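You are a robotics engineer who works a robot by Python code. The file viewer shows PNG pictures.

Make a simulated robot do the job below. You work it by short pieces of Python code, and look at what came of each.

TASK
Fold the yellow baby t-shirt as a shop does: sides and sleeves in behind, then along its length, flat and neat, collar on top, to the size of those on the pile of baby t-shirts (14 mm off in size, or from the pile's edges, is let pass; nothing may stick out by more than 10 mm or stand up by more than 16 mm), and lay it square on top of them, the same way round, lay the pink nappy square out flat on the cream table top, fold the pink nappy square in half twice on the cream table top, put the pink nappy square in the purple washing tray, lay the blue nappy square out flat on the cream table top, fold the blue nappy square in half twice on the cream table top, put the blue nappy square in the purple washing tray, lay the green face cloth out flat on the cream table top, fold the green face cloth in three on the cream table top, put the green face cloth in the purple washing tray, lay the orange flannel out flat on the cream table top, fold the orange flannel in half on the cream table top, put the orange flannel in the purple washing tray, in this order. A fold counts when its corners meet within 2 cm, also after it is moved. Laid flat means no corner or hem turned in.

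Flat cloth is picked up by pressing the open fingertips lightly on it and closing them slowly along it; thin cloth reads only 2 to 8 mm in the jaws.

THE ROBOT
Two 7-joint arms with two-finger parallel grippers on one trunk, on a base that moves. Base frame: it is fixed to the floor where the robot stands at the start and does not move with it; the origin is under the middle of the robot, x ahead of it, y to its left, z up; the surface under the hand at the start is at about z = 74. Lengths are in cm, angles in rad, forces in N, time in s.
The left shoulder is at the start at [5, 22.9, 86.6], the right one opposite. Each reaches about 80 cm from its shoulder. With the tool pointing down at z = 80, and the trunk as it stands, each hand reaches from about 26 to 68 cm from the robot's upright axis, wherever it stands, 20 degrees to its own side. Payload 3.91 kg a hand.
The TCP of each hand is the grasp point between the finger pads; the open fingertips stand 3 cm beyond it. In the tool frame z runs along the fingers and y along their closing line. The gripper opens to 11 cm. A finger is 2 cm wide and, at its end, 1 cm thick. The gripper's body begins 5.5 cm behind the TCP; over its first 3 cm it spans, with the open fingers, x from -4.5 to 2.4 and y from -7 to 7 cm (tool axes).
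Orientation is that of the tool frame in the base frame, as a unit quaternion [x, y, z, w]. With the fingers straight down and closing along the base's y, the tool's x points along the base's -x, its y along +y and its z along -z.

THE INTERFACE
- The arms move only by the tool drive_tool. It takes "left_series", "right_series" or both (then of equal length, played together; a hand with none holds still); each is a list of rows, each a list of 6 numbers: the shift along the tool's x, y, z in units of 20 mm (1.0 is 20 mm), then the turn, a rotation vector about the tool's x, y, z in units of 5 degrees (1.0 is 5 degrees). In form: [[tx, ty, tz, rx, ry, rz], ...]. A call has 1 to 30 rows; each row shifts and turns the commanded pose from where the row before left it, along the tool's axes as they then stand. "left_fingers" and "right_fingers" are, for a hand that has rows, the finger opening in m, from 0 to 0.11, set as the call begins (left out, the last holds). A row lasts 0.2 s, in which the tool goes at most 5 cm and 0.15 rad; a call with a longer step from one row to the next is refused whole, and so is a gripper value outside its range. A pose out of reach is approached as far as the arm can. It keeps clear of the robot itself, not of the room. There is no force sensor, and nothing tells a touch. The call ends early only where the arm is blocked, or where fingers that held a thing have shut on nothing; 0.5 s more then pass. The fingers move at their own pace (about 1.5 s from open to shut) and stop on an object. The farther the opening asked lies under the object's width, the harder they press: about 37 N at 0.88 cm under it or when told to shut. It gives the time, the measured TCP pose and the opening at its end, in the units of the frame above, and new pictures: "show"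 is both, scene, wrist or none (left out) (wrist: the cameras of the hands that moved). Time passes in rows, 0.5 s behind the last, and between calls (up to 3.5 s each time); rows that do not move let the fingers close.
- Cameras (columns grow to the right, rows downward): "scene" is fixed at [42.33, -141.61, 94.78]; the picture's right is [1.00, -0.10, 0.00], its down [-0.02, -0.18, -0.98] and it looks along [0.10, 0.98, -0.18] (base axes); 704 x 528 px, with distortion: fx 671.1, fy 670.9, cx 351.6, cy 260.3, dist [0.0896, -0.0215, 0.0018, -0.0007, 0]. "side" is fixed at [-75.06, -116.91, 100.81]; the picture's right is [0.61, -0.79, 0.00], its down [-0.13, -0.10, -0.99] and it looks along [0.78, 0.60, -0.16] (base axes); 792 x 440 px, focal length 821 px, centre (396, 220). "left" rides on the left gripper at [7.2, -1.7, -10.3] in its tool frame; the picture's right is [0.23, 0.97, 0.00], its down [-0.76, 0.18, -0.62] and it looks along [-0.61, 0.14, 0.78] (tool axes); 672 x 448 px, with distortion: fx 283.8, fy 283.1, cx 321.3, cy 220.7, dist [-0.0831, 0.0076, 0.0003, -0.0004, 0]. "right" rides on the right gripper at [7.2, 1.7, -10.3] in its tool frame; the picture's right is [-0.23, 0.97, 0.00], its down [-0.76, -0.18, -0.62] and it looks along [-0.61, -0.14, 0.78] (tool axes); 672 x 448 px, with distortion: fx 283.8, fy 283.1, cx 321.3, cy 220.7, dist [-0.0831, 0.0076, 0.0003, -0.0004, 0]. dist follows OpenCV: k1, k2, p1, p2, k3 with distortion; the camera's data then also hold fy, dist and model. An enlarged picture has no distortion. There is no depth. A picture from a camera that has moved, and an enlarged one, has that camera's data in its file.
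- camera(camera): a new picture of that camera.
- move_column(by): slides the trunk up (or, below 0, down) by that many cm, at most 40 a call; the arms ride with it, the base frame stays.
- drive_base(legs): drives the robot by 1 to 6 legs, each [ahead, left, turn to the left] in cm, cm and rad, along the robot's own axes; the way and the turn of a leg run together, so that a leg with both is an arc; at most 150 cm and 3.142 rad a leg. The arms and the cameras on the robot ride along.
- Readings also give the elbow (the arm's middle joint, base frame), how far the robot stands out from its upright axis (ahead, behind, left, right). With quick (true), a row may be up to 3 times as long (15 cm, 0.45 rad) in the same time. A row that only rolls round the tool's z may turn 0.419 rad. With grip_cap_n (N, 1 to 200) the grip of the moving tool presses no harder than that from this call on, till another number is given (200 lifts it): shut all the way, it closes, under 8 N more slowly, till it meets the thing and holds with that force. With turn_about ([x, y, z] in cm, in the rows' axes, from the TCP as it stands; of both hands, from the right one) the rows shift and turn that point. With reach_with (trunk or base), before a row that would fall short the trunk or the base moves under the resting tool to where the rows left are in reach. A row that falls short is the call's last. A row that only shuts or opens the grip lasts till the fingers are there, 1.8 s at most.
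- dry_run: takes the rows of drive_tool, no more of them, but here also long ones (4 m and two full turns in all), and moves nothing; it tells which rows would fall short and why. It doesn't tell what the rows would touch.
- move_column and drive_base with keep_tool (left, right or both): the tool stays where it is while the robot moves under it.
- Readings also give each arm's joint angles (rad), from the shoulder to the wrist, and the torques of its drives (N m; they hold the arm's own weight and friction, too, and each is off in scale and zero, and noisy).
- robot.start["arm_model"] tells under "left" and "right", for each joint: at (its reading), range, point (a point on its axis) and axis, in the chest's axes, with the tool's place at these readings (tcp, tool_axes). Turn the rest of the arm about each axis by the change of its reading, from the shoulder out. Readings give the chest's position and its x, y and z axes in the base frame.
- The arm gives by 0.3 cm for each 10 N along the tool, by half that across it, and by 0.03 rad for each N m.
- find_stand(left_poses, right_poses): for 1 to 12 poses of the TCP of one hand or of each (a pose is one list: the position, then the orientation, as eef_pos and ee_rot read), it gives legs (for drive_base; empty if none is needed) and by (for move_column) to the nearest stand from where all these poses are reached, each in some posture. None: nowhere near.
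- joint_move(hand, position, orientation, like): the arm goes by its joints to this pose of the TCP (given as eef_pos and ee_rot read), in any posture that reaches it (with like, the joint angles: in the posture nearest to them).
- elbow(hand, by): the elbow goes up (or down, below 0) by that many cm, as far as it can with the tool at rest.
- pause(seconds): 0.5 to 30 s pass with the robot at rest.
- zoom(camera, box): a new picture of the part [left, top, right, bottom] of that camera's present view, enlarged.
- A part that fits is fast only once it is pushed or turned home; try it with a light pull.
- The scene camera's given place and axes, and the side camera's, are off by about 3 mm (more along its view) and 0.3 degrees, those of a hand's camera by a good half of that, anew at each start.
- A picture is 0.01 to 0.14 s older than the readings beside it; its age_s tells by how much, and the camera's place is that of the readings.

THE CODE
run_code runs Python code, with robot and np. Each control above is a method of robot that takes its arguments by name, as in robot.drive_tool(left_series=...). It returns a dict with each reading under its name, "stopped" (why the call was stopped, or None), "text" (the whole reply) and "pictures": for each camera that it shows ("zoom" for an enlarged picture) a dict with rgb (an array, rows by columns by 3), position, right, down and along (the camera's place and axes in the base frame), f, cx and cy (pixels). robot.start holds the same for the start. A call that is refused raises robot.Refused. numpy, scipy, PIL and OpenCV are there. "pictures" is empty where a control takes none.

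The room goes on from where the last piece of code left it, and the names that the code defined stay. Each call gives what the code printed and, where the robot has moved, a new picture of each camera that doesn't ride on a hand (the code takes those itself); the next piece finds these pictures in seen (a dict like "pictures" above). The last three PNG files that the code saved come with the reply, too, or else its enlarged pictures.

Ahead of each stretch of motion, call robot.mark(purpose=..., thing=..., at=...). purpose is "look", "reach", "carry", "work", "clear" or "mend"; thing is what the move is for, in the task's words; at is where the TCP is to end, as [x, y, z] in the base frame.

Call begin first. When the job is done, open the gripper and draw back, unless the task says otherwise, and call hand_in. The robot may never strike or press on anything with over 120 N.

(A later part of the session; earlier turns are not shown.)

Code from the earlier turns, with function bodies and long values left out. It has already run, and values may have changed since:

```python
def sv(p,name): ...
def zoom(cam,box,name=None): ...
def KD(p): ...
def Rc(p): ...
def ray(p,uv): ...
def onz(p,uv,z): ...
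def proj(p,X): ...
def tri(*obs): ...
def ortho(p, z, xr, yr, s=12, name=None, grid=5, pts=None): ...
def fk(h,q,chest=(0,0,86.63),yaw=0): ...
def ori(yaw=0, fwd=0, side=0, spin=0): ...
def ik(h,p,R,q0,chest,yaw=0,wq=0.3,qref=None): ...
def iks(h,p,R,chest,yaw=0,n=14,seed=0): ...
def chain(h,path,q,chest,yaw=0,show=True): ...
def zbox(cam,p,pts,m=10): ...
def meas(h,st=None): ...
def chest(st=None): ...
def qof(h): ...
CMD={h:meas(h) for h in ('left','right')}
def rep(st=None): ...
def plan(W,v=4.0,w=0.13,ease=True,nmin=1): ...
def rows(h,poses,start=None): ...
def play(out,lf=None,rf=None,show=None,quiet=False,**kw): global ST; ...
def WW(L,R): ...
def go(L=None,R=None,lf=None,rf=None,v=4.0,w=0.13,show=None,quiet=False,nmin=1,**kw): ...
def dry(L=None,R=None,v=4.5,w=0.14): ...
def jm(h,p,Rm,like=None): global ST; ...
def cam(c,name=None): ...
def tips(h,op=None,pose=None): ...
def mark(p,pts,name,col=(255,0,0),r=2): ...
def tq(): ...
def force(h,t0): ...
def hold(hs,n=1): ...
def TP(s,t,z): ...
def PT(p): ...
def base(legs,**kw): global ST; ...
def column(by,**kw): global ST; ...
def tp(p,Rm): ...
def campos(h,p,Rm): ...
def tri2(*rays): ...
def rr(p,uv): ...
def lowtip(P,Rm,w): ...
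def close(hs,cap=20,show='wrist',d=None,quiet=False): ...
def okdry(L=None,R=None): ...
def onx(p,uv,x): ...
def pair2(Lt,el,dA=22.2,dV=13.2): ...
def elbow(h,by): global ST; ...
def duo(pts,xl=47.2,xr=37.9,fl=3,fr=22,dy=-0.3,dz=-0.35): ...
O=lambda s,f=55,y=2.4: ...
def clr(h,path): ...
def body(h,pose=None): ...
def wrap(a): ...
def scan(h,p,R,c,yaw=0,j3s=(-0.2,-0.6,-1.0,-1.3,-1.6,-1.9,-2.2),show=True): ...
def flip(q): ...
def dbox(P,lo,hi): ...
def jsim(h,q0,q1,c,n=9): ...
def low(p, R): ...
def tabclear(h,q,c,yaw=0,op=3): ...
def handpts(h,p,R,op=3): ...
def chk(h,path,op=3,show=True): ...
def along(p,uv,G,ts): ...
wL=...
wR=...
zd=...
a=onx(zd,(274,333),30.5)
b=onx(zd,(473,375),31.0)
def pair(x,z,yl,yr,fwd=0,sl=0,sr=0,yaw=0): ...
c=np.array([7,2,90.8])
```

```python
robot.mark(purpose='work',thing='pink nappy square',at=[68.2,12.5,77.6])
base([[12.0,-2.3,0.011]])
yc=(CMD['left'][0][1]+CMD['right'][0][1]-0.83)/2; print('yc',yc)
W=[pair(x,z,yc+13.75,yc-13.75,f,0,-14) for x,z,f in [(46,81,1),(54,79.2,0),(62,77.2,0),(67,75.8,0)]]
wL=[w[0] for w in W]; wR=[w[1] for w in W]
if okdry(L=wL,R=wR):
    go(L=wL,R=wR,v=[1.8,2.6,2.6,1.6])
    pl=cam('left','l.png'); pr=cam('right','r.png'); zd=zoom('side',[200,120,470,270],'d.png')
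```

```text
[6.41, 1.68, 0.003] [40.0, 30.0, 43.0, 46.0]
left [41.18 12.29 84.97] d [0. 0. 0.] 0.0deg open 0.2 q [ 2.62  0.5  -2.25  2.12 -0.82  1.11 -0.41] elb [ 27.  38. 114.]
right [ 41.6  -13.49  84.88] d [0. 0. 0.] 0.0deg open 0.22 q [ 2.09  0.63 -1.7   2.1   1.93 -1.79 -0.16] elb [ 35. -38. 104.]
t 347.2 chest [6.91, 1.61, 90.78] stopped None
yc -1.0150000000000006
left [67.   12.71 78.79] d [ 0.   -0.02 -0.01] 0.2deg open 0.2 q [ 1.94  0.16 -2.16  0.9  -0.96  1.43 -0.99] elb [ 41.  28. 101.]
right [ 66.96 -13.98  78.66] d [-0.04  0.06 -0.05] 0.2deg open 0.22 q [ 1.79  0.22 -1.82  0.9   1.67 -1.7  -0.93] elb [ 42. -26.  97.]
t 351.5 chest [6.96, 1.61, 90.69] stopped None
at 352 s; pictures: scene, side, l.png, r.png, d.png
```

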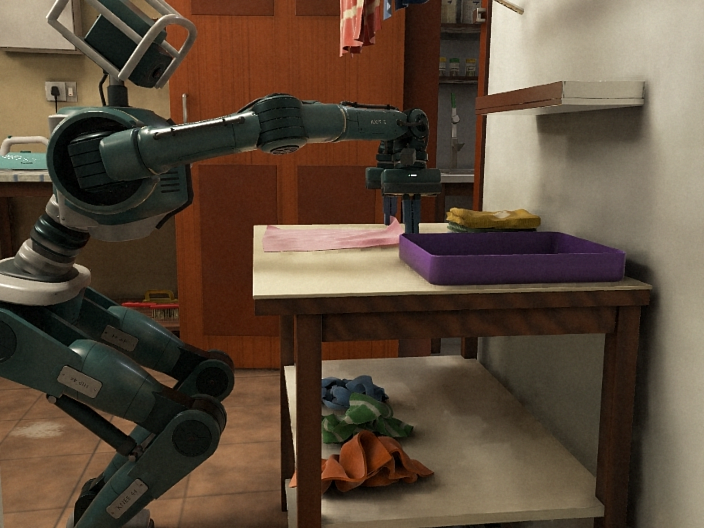

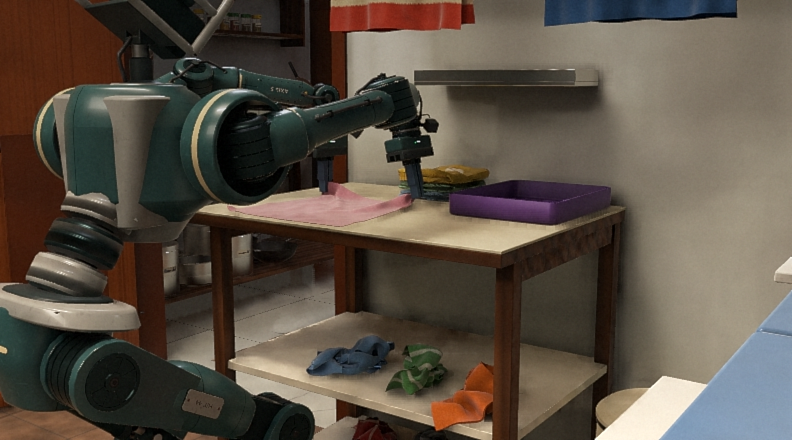

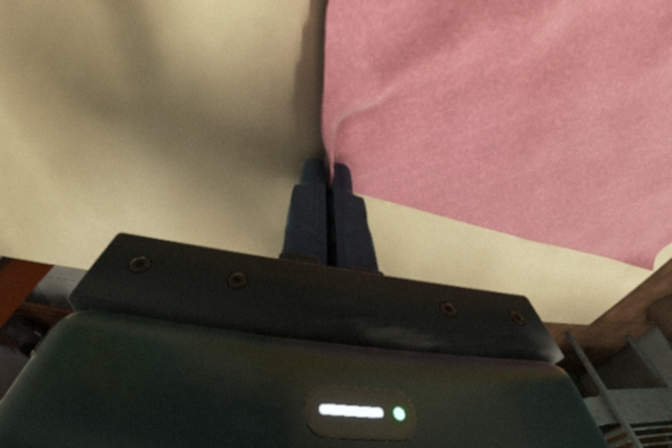

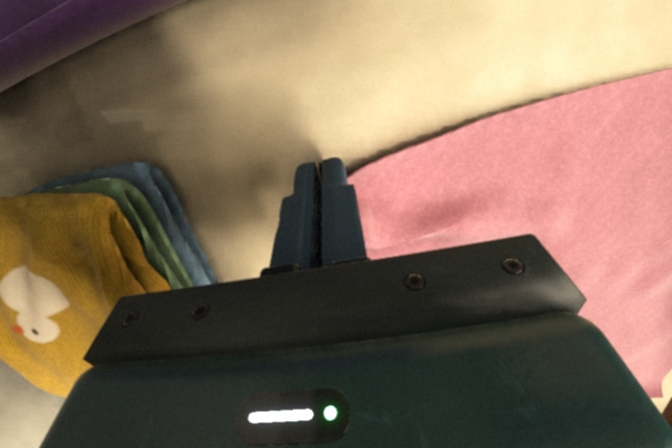

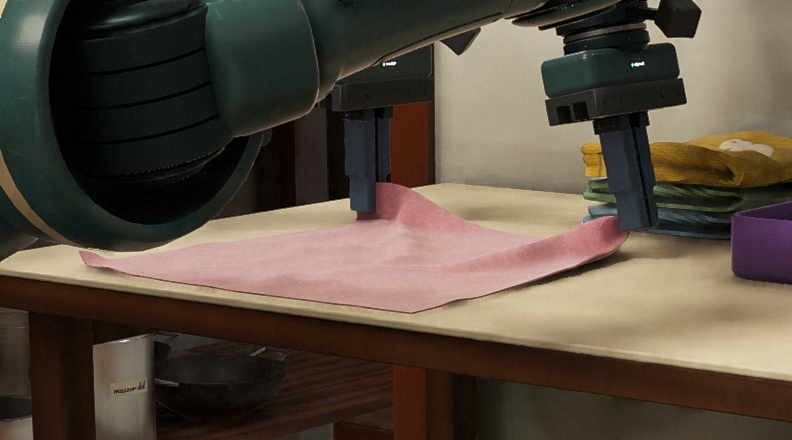

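```python
yl,yr=yc+13.9,yc-14.0
wL=[tp((68.3,yl,74.85),ori(fwd=-2,spin=90))]; wR=[tp((68.3,yr,74.5),ori(fwd=-2,side=-14,spin=90))]
w2L=[tp((71.2,yl+0.3,74.95),ori(fwd=6,spin=90)),tp((71.6,yl+0.3,78.5),ori(fwd=10,spin=90))]
w2R=[tp((71.2,yr-0.5,74.6),ori(fwd=6,side=-11,spin=90)),tp((71.6,yr-0.5,78.5),ori(fwd=10,side=-3,spin=90))]
if okdry(L=wL+w2L,R=wR+w2R):
    go(L=wL,R=wR,v=0.9,quiet=True)
    robot.mark(purpose='clear',thing='pink nappy square',at=list(w2L[-1][0]))
    play(hold(['left','right'],2),lf=2.6,rf=2.6,quiet=True,grip_cap_n=200)
    go(L=w2L,R=w2R,v=[1.0,1.6],w=0.08)
    pl=cam('left','l.png'); pr=cam('right','r.png'); zd=zoom('side',[200,120,470,270],'d.png')
```

```text
left [71.1  13.18 81.47] d [ 0.02 -0.01  0.02] 0.3deg open 2.58 q [ 1.97  0.13 -2.19  0.8  -0.99  1.32 -1.04] elb [ 41.  27. 102.]
right [ 71.   -15.35  81.41] d [-0.08  0.01 -0.04] 0.2deg open 2.63 q [ 1.81  0.3  -1.74  0.87  1.67 -1.52 -1.02] elb [ 41. -29.  98.]
t 355.7 chest [6.95, 1.62, 90.81] stopped None
at 356 s; pictures: scene, side, l.png, r.png, d.png
```

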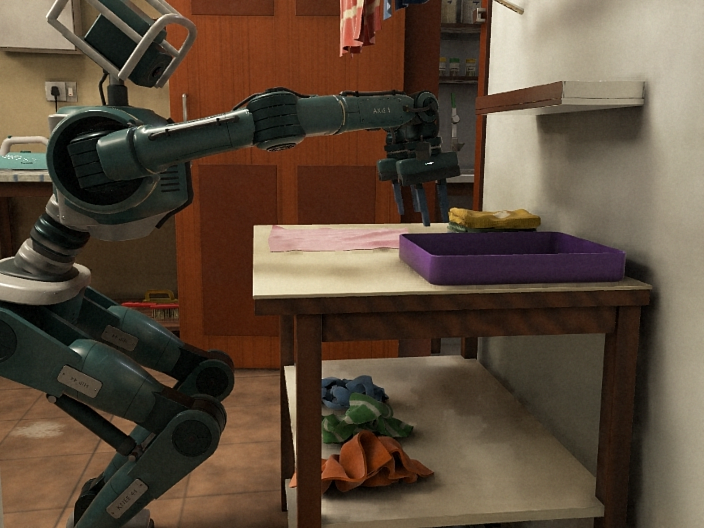

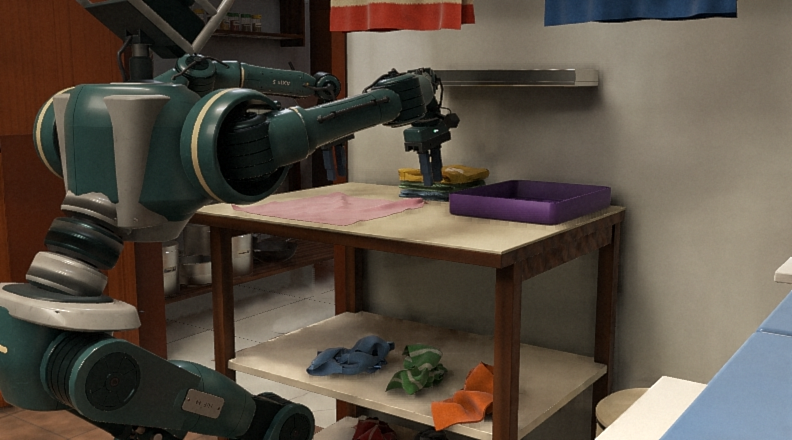

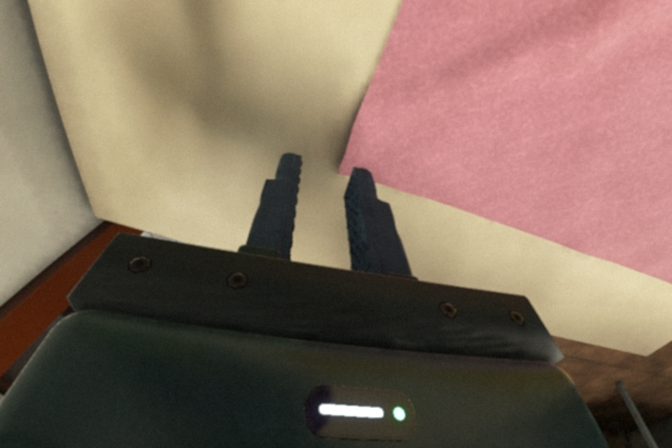

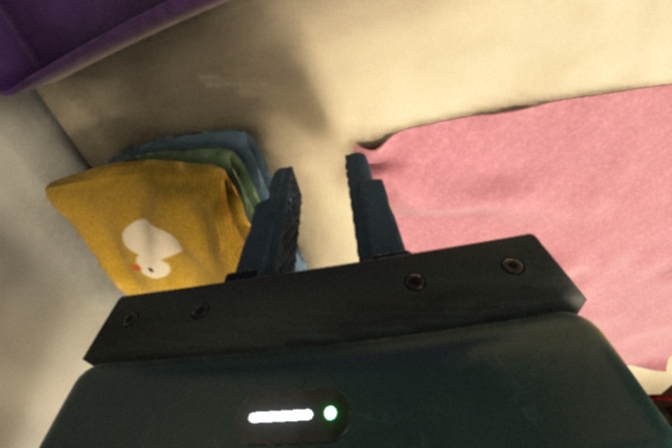

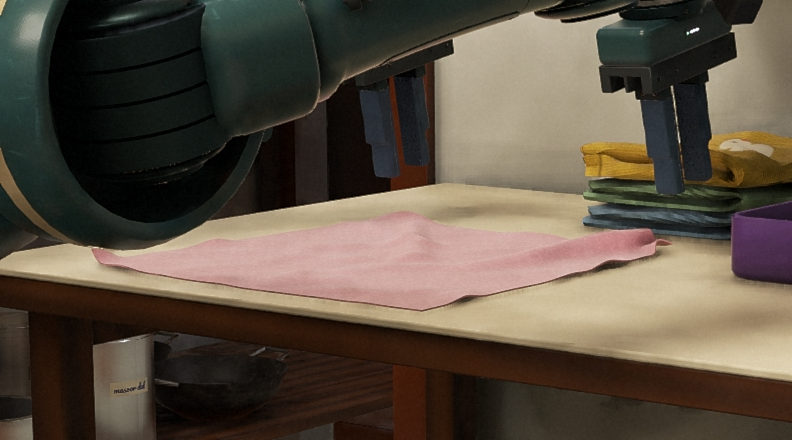

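```python
za=zoom('right',[320,100,470,200],'a.png'); zs=zoom('scene',[255,205,435,265],'s.png')
o1=ortho(pr,74.1,(34,80),(-24,24),s=14); o2=ortho(pl,74.4,(34,80),(-24,24),s=14)
ortho(pr,74.0,(34,80),(-24,24),s=14,name='b.png'); 
print('R far',onz(pr,(355,146),74.3),'L far',onz(pl,(340,171),74.6))
for k,(a,b) in {'near right':((421,310),(0,0)),}.items(): print(onz(zd,a,74.0))
```

```text
R far [ 70.15126145 -15.2307165   74.3       ] L far [70.68031375 14.63640008 74.6       ]
[ 42.15547934 -14.68185184  74.        ]
at 356 s; pictures: a.png, s.png, b.png
```

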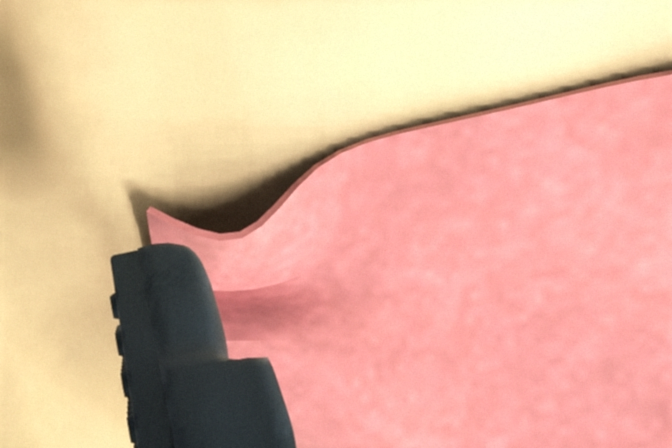

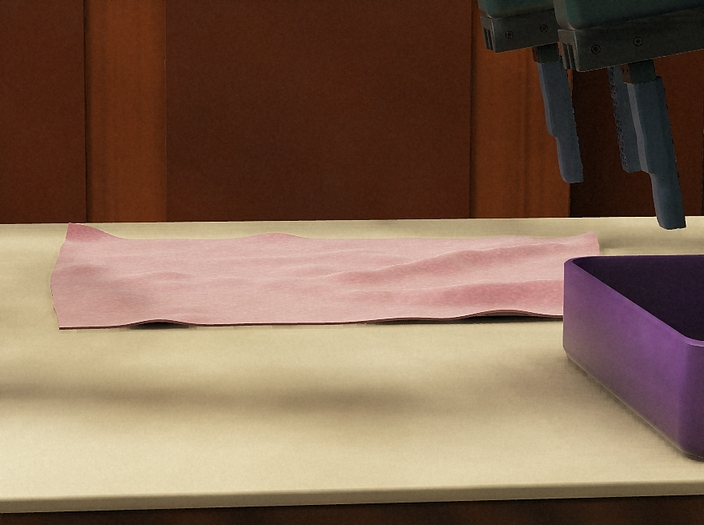

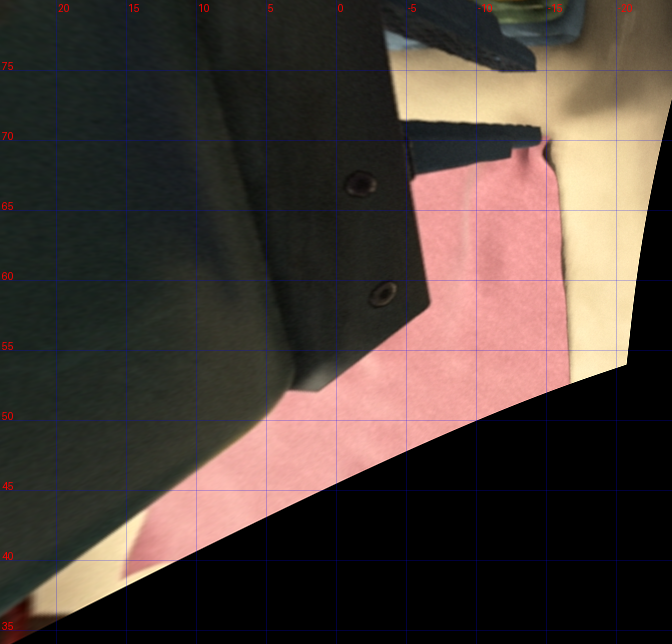

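```python
print('NR',tri((zs,(58,328)),(zd,(421,310))),'NL',tri((zs,(68,224)),(zd,(93,248))), tri((zs,(68,224)),(pr,(670,371))))
w=[tp((70.5,-13.6,76.0),ori(fwd=3,spin=90)),tp((70.4,-13.5,73.95),ori(fwd=1,spin=90))]
w2=[tp((70.7,-14.9,73.95),ori(fwd=1,spin=90)),tp((70.3,-14.9,76.8),ori(fwd=1,spin=90))]
wl=[tp((70.3,13.3,77.0),ori(fwd=2,spin=90))]*2
if okdry(R=w+w2):
    robot.mark(purpose='work',thing='pink nappy square',at=list(w2[0][0]))
    go(R=w,v=[1.6,1.0])
    go(R=w2,L=wl,v=[0.6,1.4],lf=2.9,rf=2.9)
    pl=cam('left','l.png'); pr=cam('right','r.png'); zd=zoom('side',[280,150,460,240],'d.png')
```

```text
NR (array([ 39.34, -17.16,  74.44]), [0.21, 0.21]) NL (array([39.31, 13.78, 75.61]), [0.28, 0.28]) (array([39.41, 13.66, 75.08]), [0.28, 0.28])
left [71.11 13.17 81.44] d [ 0.03 -0.02 -0.01] 0.3deg open 2.58 q [ 1.96  0.13 -2.19  0.8  -0.99  1.32 -1.04] elb [ 41.  27. 102.]
right [ 70.29 -13.51  76.9 ] d [-0.06 -0.01 -0.05] 0.3deg open 2.63 q [ 1.7   0.21 -1.7   0.7   1.73 -1.58 -1.09] elb [ 42. -26.  95.]
t 357.1 chest [6.95, 1.62, 90.81] stopped None
left [70.25 13.31 79.99] d [ 0.05  0.01 -0.01] 0.2deg open 2.88 q [ 1.88  0.06 -2.17  0.62 -0.94  1.49 -1.13] elb [42. 25. 99.]
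right [ 70.17 -14.94  79.76] d [-0.08 -0.04 -0.04] 0.3deg open 2.94 q [ 1.76  0.23 -1.73  0.69  1.78 -1.62 -1.12] elb [ 42. -26.  96.]
t 359.0 chest [6.94, 1.6, 90.71] stopped None
at 359 s; pictures: scene, side, l.png, r.png, d.png
```

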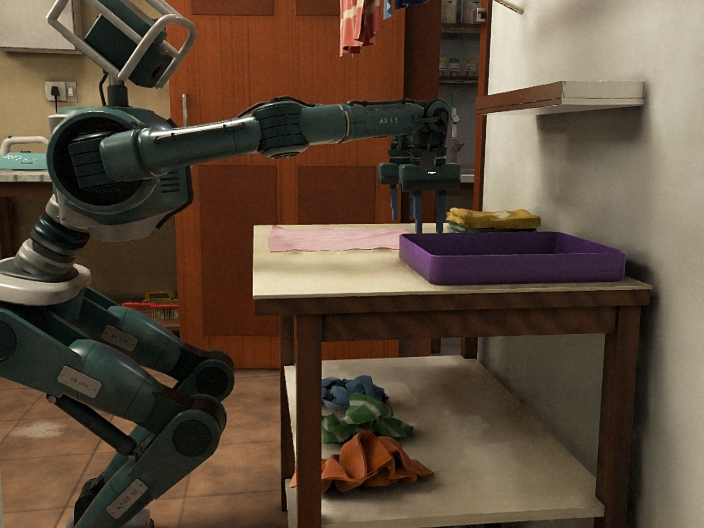

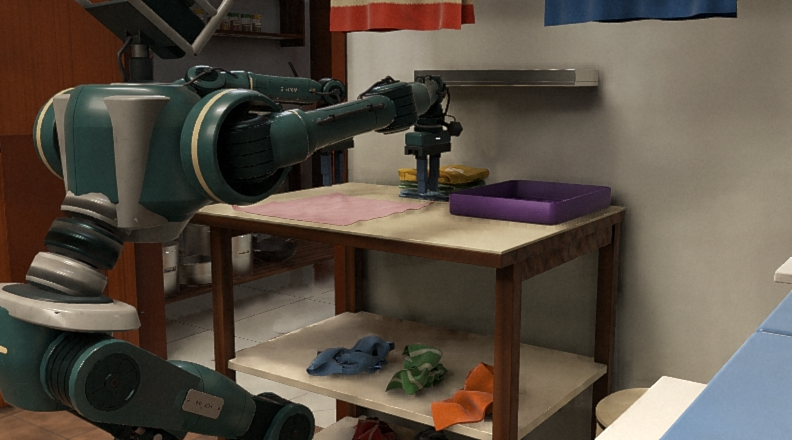

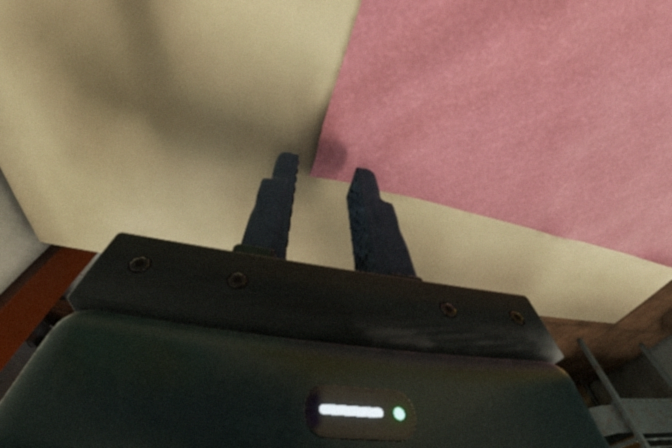

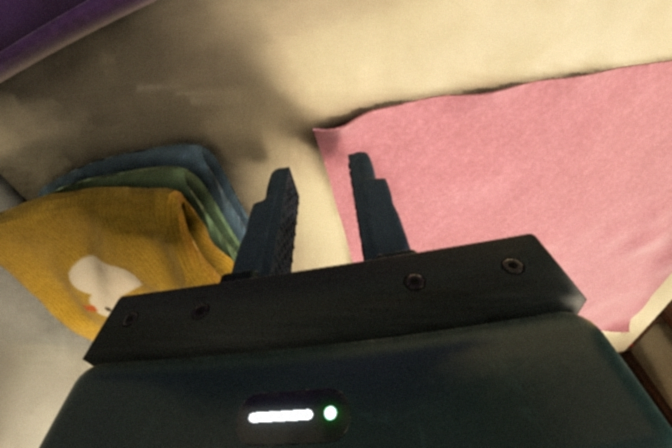

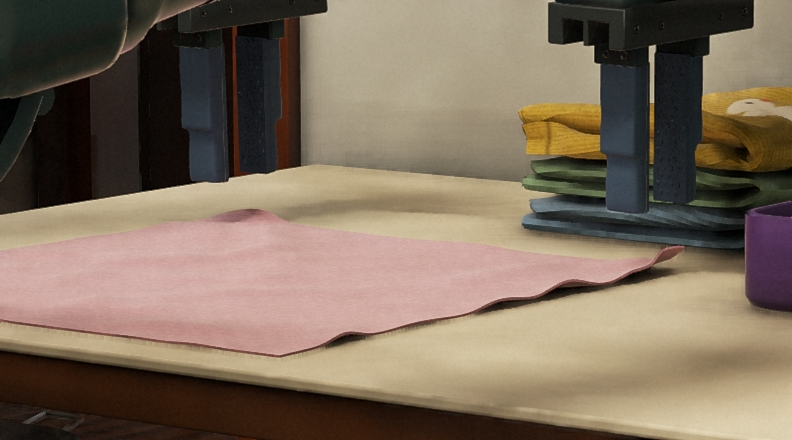

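```python
ST=robot.pause(seconds=1.0)
cR=onz(pr,(313,129),74.6); cL=onz(pl,(311,176),74.9); print(cR,cL, onz(pr,(330,190),74.0), onz(pl,(325,120),74.7))
ZL,ZR=74.35,73.72
def pinch_pose(c,sy,z,op=2.9,out=0.45,inn=1.15,fwd=0,sx=1):
    # c corner; sx=+1 far edge (outer finger at +x); sy=+1 left corner
    return np.array([c[0]+sx*(out-op/2),c[1]-sy*inn,z])
pL=pinch_pose(cL,1,ZL+0.0); pR=pinch_pose(cR,-1,ZR+0.0)
Rv=ori(fwd=0,spin=90); print(pL,pR)
wL=[tp(pL+[0,0,1.3],Rv),tp(pL,Rv)]; wR=[tp(pR+[0,0,1.3],Rv),tp(pR,Rv)]
if okdry(L=wL,R=wR):
    robot.mark(purpose='reach',thing='pink nappy square',at=list(wL[-1][0]))
    go(L=wL,R=wR,v=[1.2,0.8])
    close(['left','right'],cap=20,d={'left':(-0.6,0,0),'right':(-0.6,0,0)})
    zl=zoom('left',[230,90,430,230],'a.png'); zr=zoom('right',[230,90,430,230],'b.png'); zd=zoom('side',[280,150,460,240],'d.png')
```

```text
[ 70.37572184 -16.75034869  74.6       ] [70.7368715  14.71713232 74.9       ] [ 70.38254943 -12.19410288  74.        ] [70.70210824 11.18916895 74.7       ]
[69.7368715  13.56713232 74.35      ] [ 69.37572184 -15.60034869  73.72      ]
left [69.76 13.53 77.65] d [ 0.02 -0.04  0.3 ] 0.2deg open 2.88 q [ 1.85  0.08 -2.17  0.65 -0.94  1.48 -1.12] elb [42. 25. 98.]
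right [ 69.34 -15.65  76.84] d [-0.04 -0.05  0.12] 0.2deg open 2.91 q [ 1.72  0.28 -1.73  0.78  1.76 -1.59 -1.08] elb [ 42. -28.  95.]
t 361.2 chest [6.91, 1.59, 90.74] stopped None
left [69.22 13.58 77.64] d [0.08 0.01 0.29] 0.1deg open 0.2 q [ 1.87  0.1  -2.17  0.7  -0.94  1.46 -1.09] elb [42. 26. 99.]
right [ 68.74 -15.6   76.79] d [-0.04  0.    0.07] 0.2deg open 0.0 q [ 1.72  0.31 -1.73  0.84  1.75 -1.58 -1.05] elb [ 42. -29.  95.]
t 362.7 chest [6.9, 1.59, 90.72] stopped None
at 363 s; pictures: scene, side, a.png, b.png, d.png
```

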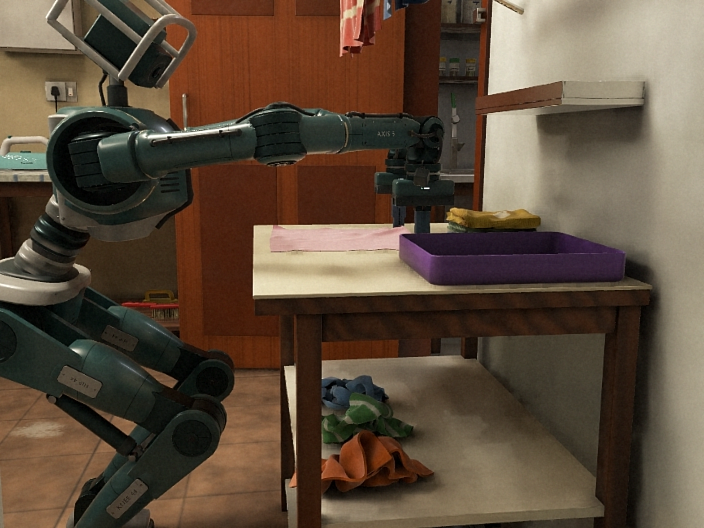

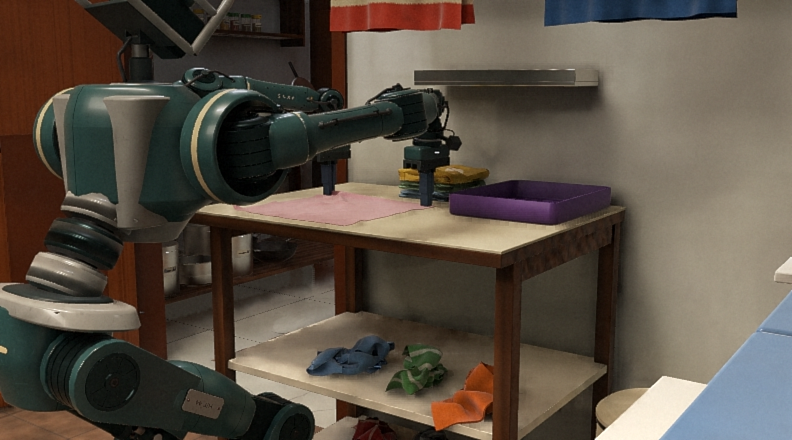

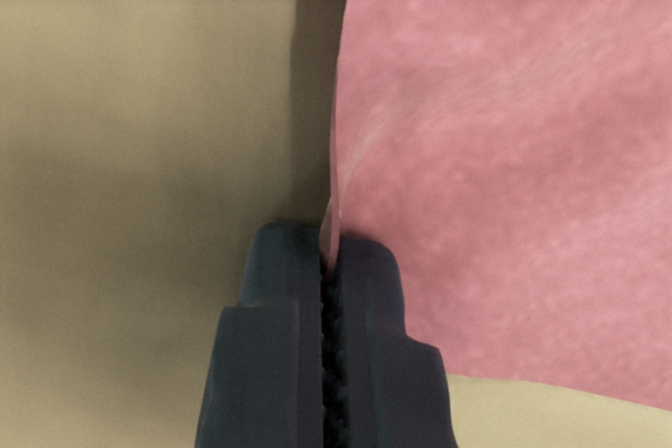

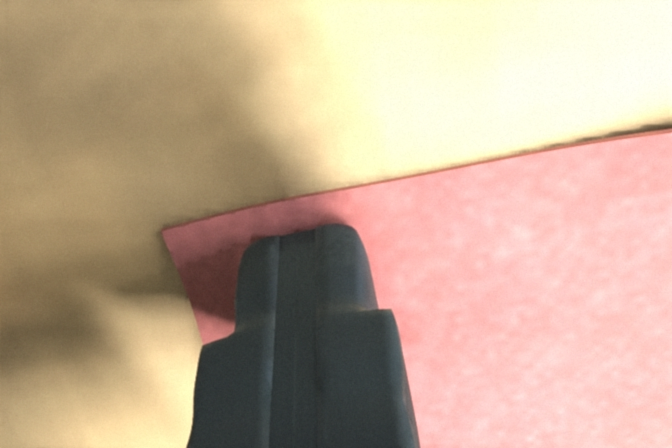

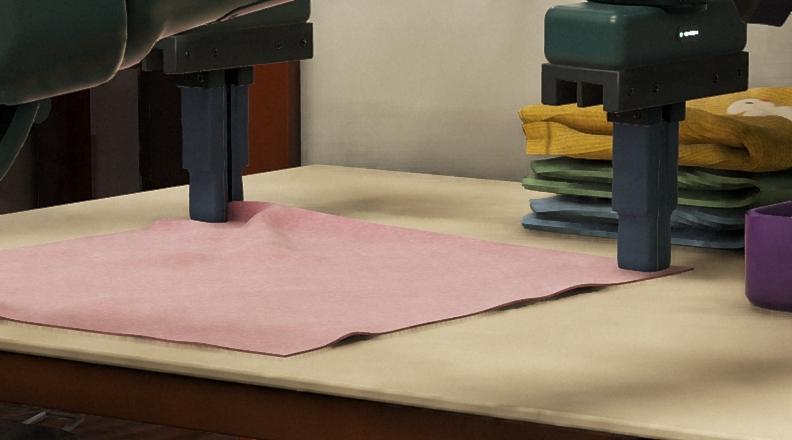

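```python
cR=onz(zr,(163,230),73.95); print(cR)
pR=pinch_pose(cR,-1,73.72,op=2.9,out=0.4); Rt=ori(fwd=-5,spin=90)
wR=[tp((69.0,-15.6,74.9),ori(fwd=-1,spin=90)),tp(pR+[0,0,0.9],Rt),tp(pR,Rt)]
if okdry(R=wR):
    robot.mark(purpose='mend',thing='pink nappy square',at=list(wR[-1][0]))
    go(R=wR[:1],v=1.0,quiet=True)
    go(R=wR[1:],rf=2.9,v=[0.35,0.6],w=0.04,grip_cap_n=200)
    zr=zoom('right',[230,90,430,230],'a.png')
    close(['right'],cap=20,d={'right':(-0.8,0,-0.17)})
    zr=zoom('right',[230,90,430,230],'b.png'); zd=zoom('side',[280,150,460,240],'d.png')
```

```text
[ 70.86508351 -17.12316977  73.95      ]
left [69.23 13.58 77.64] d [0.09 0.01 0.29] 0.2deg open 0.2 q [ 1.87  0.1  -2.17  0.7  -0.94  1.46 -1.09] elb [42. 26. 99.]
right [ 70.02 -15.95  76.87] d [-0.06  0.02  0.16] 0.3deg open 2.91 q [ 1.69  0.15 -1.72  0.49  1.76 -1.7  -1.23] elb [ 43. -24.  94.]
t 365.2 chest [6.91, 1.59, 90.73] stopped None
left [69.22 13.59 77.64] d [0.08 0.02 0.29] 0.2deg open 0.2 q [ 1.87  0.1  -2.17  0.7  -0.94  1.46 -1.09] elb [42. 26. 99.]
right [ 69.24 -15.9   76.92] d [-0.04  0.07  0.38] 0.2deg open 0.53 q [ 1.7   0.2  -1.71  0.6   1.77 -1.69 -1.18] elb [ 43. -26.  94.]
t 366.6 chest [6.91, 1.66, 90.73] stopped None
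at 367 s; pictures: scene, side, a.png, b.png, d.png
```

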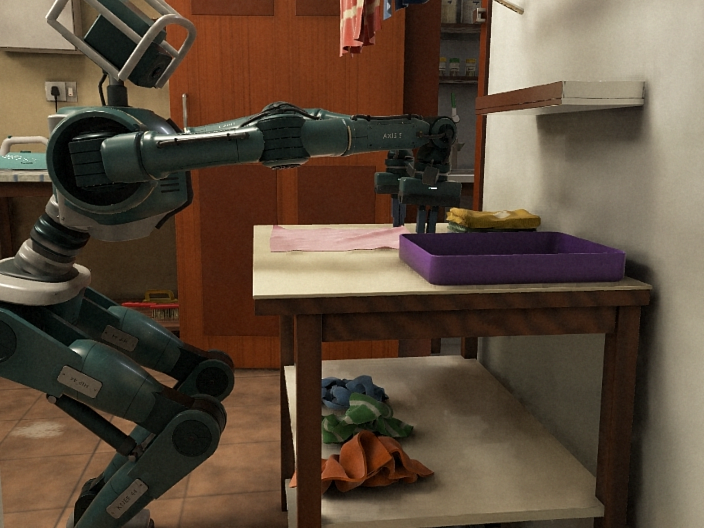

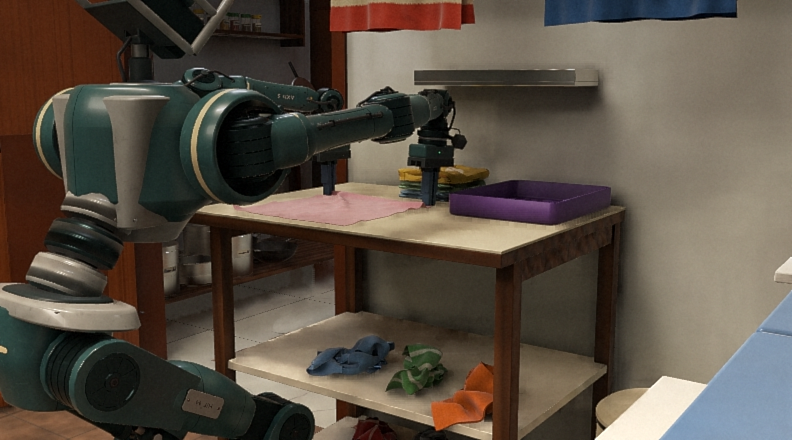

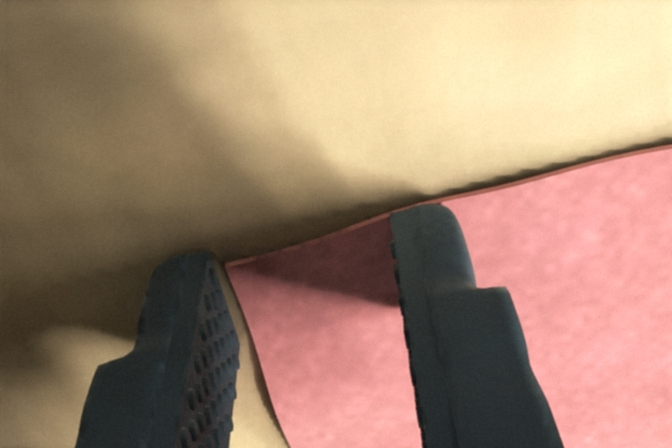

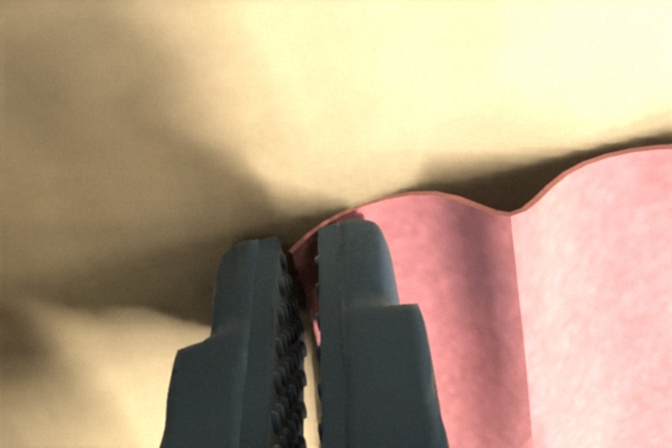

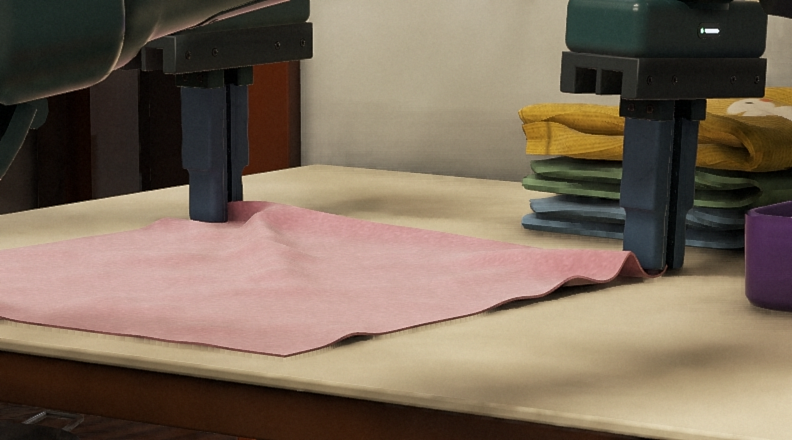

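```python
pl0,Rl=CMD['left']; pr0,Rr=CMD['right']
go(L=[(pl0+[0,0,0.3],Rl)],R=[(pr0+[0,0,0.42],Rr)],v=0.25,nmin=2,grip_cap_n=40)
go(L=[(pl0+[0,0,2.2],Rl)],R=[(pr0+[0,0,2.3],ori(fwd=-2,spin=90))],v=1.0)
zl=zoom('left',[230,90,430,230],'a.png'); zr=zoom('right',[230,90,430,230],'b.png'); zd=zoom('side',[280,150,460,240],'d.png')
```

```text
left [69.17 13.56 77.67] d [ 0.03 -0.01  0.02] 0.3deg open 0.2 q [ 1.87  0.1  -2.17  0.7  -0.94  1.46 -1.09] elb [42. 26. 99.]
right [ 69.17 -15.85  77.14] d [-0.11  0.12  0.18] 0.2deg open 0.17 q [ 1.7   0.21 -1.7   0.61  1.77 -1.69 -1.17] elb [ 42. -26.  94.]
t 367.5 chest [6.95, 1.64, 90.7] stopped None
left [69.16 13.58 79.61] d [0.02 0.01 0.06] 0.3deg open 0.2 q [ 1.89  0.09 -2.15  0.68 -0.94  1.5  -1.1 ] elb [42. 26. 99.]
right [ 69.2  -15.98  78.87] d [-0.08 -0.01  0.03] 0.2deg open 0.17 q [ 1.74  0.25 -1.69  0.71  1.75 -1.67 -1.12] elb [ 42. -27.  95.]
t 368.4 chest [6.94, 1.63, 90.7] stopped None
at 368 s; pictures: scene, side, a.png, b.png, d.png
```

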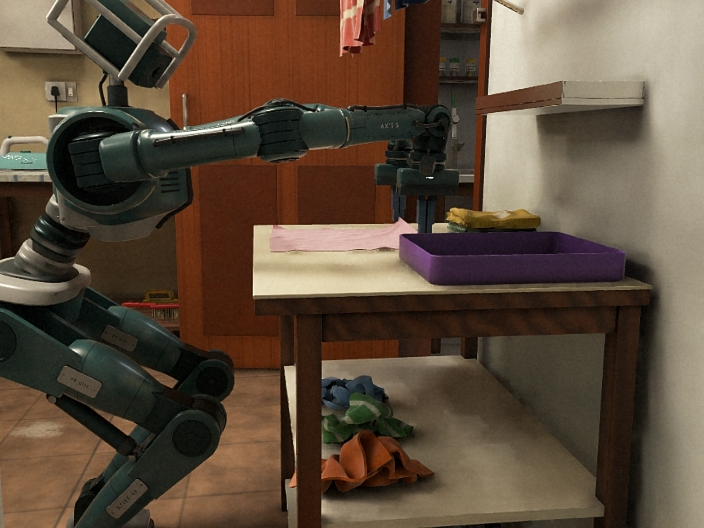

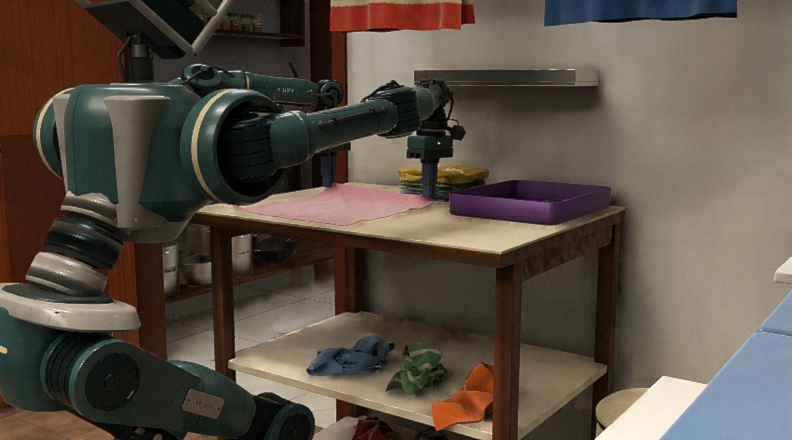

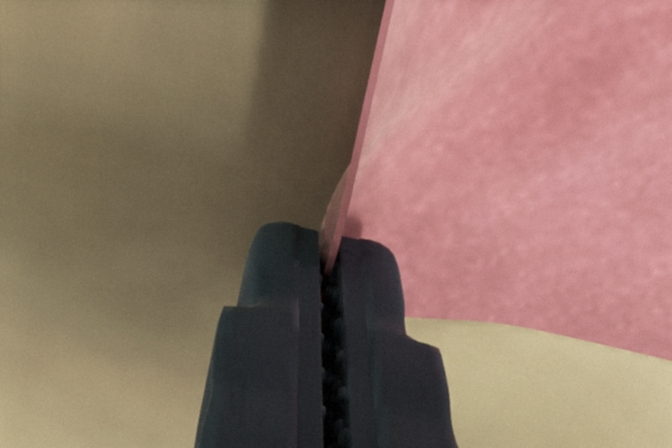

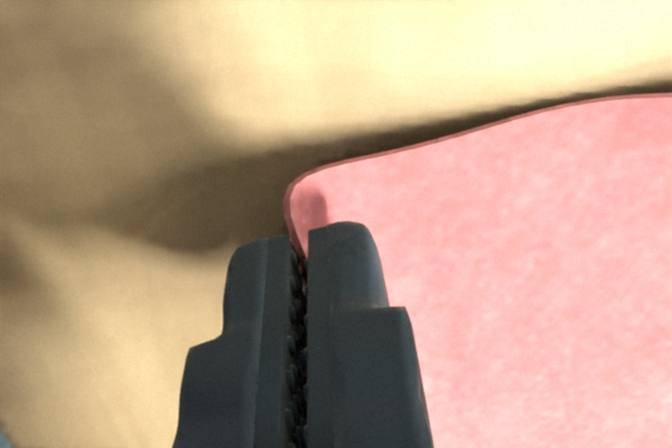

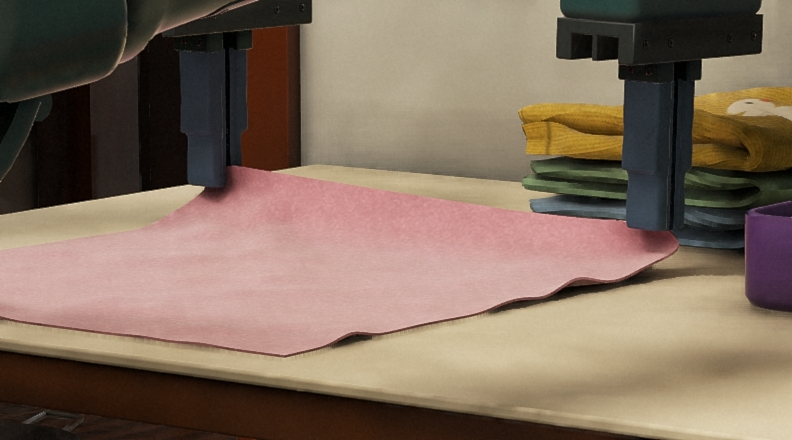

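```python
def duo2(pts,yl,yr,dxl=0,dzl=0.55):
    wL=[];wR=[]
    for i,(x,z,f) in enumerate(pts):
        t=(i+1)/len(pts); a=yl[0]+(yl[1]-yl[0])*t; b=yr[0]+(yr[1]-yr[0])*t
        wL.append(tp((x+dxl*t,a,z+dzl),ori(fwd=f,spin=90))); wR.append(tp((x,b,z),ori(fwd=f,spin=90)))
    return wL,wR
wL,wR=duo2([(67,78.8,3),(62,81.6,10),(55,82.8,18),(48,81.2,26),(42.5,77.3,33)],(13.5,13.0),(-16.0,-16.3),dxl=0.6)
clr('right',wR)
if okdry(L=wL,R=wR):
    robot.mark(purpose='work',thing='pink nappy square',at=[39,13,77.5])
    go(L=wL,R=wR,v=2.2,w=0.1)
    pl=cam('left','l.png'); pr=cam('right','r.png'); zd=zoom('side',[200,150,430,260],'d.png')
```

```text
[ 1.87  0.4  -1.82  1.03  1.84 -1.57 -0.97] elb [ 40. -31.  99.] wrist [ 65.9 -16.  100.8] cam [ 64.6 -23.3  92. ]
[ 2.    0.59 -1.82  1.46  1.79 -1.49 -0.74] elb [ 37. -37. 101.] wrist [ 58.2 -16.1 103.3] cam [ 58.  -23.3  94.4]
[ 2.09  0.78 -1.79  1.89  1.69 -1.45 -0.48] elb [ 32. -42. 102.] wrist [ 48.2 -16.2 103.7] cam [ 49.3 -23.4  94.9]
[ 2.12  0.93 -1.77  2.29  1.54 -1.44 -0.21] elb [ 29. -45. 101.] wrist [ 38.4 -16.2 101. ] cam [ 40.6 -23.4  92.4]
[ 2.    0.94 -1.73  2.49  1.34 -1.49 -0.01] elb [ 30. -45.  99.] wrist [ 33.6 -15.4  96.8] cam [ 33.8 -23.5  87.5]
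right hand would fall short: row 8, 9 (row 8: joint 4 at its end (1 is at the shoulder); short by 0.4 cm and 0.0 rad; the last pose is in reach with the trunk moved by -10.0 cm; with reach_with the robot looks for a place from which the rows are in reach)
at 368 s; pictures: scene, side
```

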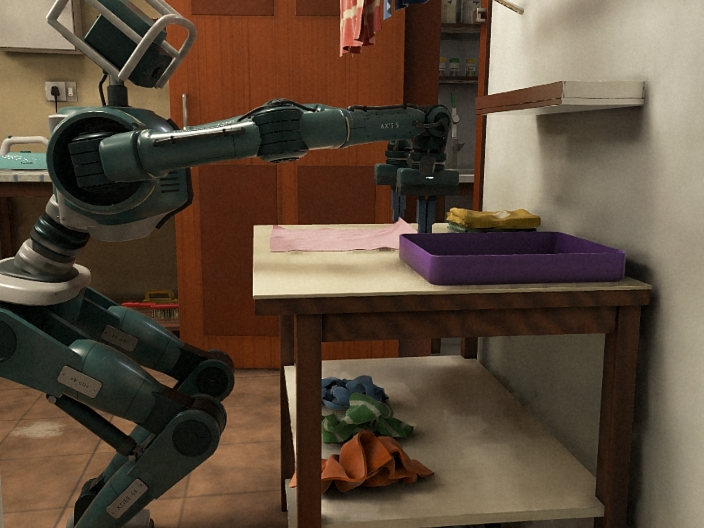

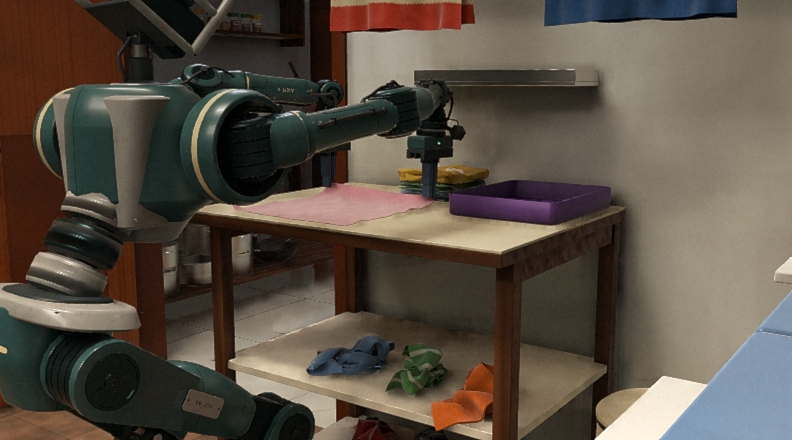

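```python
robot.mark(purpose='work',thing='pink nappy square',at=[39,13,77.5])
wL,wR=duo2([(67,78.8,3),(63,81.3,9),(59,82.4,14)],(13.5,13.3),(-16.0,-16.1),dxl=0.2)
if okdry(L=wL,R=wR):
    go(L=wL,R=wR,v=2.2,w=0.1,quiet=True)
    base([[-8,0,0]])
    wL,wR=duo2([(46.5,80.4,26),(42.3,77.2,33)],(13.2,13.0),(-16.2,-16.3),dxl=0.6)
    if okdry(L=wL,R=wR):
        go(L=wL,R=wR,v=2.0,w=0.1)
    pl=cam('left','l.png'); pr=cam('right','r.png'); zd=zoom('side',[200,150,430,260],'d.png')
```

```text
[-1.31, 1.64, 0.002] [56.0, 30.0, 41.0, 48.0]
left [50.51 13.42 85.91] d [0. 0. 0.] 0.0deg open 0.2 q [ 2.33  0.4  -2.21  1.6  -1.07  1.18 -0.63] elb [ 26.  35. 110.]
right [ 50.32 -16.01  85.24] d [0. 0. 0.] 0.0deg open 0.17 q [ 1.96  0.7  -1.69  1.67  1.68 -1.53 -0.61] elb [ 27. -40. 100.]
t 371.7 chest [-1.0, 1.62, 90.76] stopped None
left [41.2  12.96 80.26] d [-0.07 -0.04 -0.01] 0.2deg open 0.2 q [ 2.4   0.51 -2.23  2.25 -1.73  1.02  0.14] elb [ 24.  38. 110.]
right [ 40.75 -16.34  79.75] d [ 0.08 -0.04  0.03] 0.2deg open 0.17 q [ 1.93  0.95 -1.76  2.35  1.23 -1.4  -0.13] elb [ 22. -45.  97.]
t 374.7 chest [-1.03, 1.62, 90.71] stopped None
at 375 s; pictures: scene, side, l.png, r.png, d.png
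```

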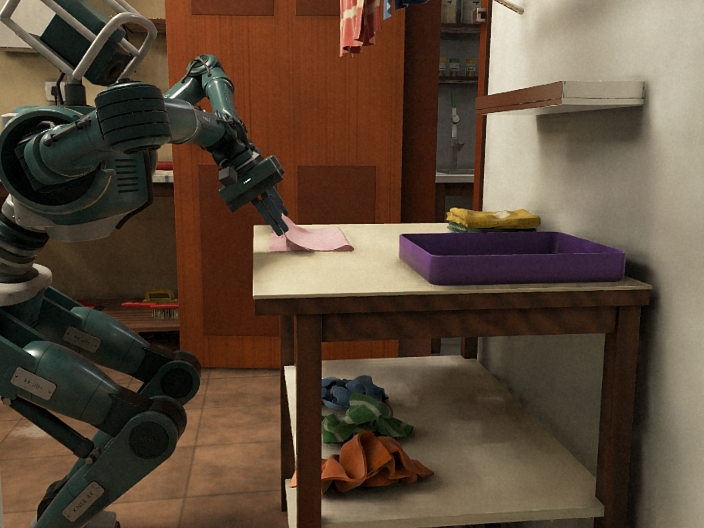

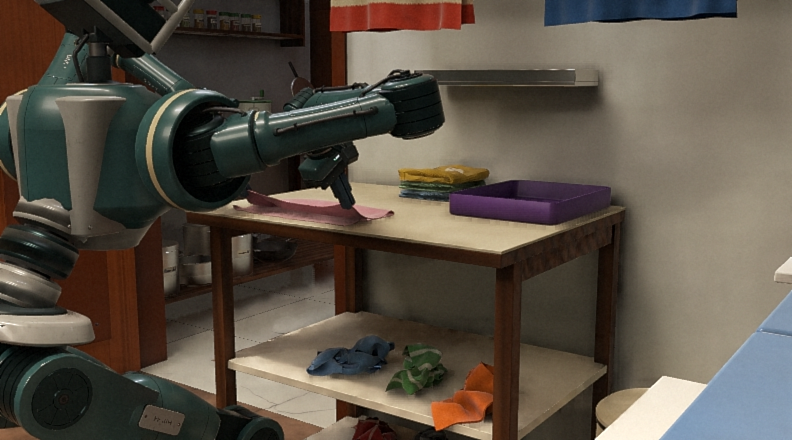

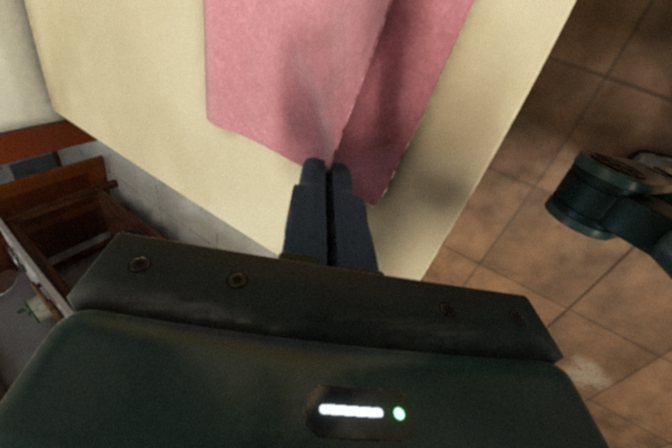

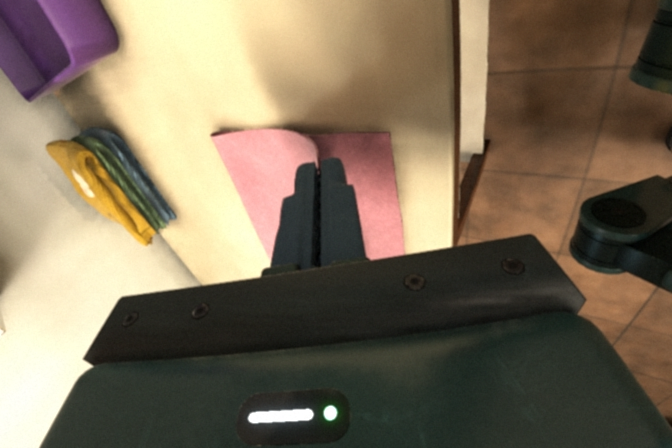

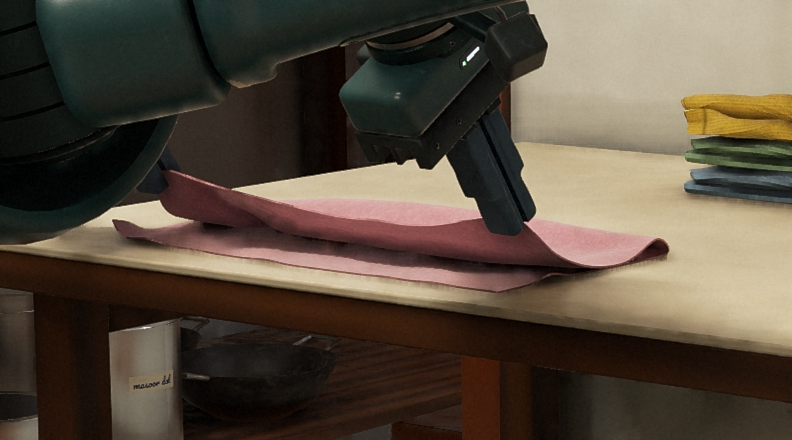

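```python
nR=onz(pr,(390,132),73.95); nL=onz(pl,(376,205),75.3); print(nR,nL,onz(pl,(376,205),74.6),'fold',onz(pr,(212,135),74.5),onz(pl,(208,120),75.0))
fL=np.array([nL[0]+1.2,nL[1]+0.15-1.15,ZL+1.25]); fR=np.array([nR[0]+0.6,nR[1]+1.15,ZR+1.2]); print(fL,fR)
Rf=ori(fwd=35,spin=90)
wL=[tp(fL,Rf)]; wR=[tp(fR,Rf)]
w2L=[tp(fL+[-1.4,0,0.55],Rf),tp(fL+[-2.0,0,3.5],ori(fwd=28,spin=90))]; w2R=[tp(fR+[-1.2,0,0.55],Rf),tp(fR+[-1.6,0,3.5],ori(fwd=28,spin=90))]
print(okdry(L=wL+w2L,R=wR+w2R))
```

```text
[ 39.81293383 -17.3997674   73.95      ] [39.98379832 14.49921575 75.3       ] [40.12504033 14.92283687 74.6       ] fold [ 55.07155207 -17.15661992  74.5       ] [55.05886301 15.03529029 75.        ]
[41.18379832 13.49921575 75.6       ] [ 40.41293383 -16.2497674   74.92      ]
True
at 375 s; pictures: scene, side
```

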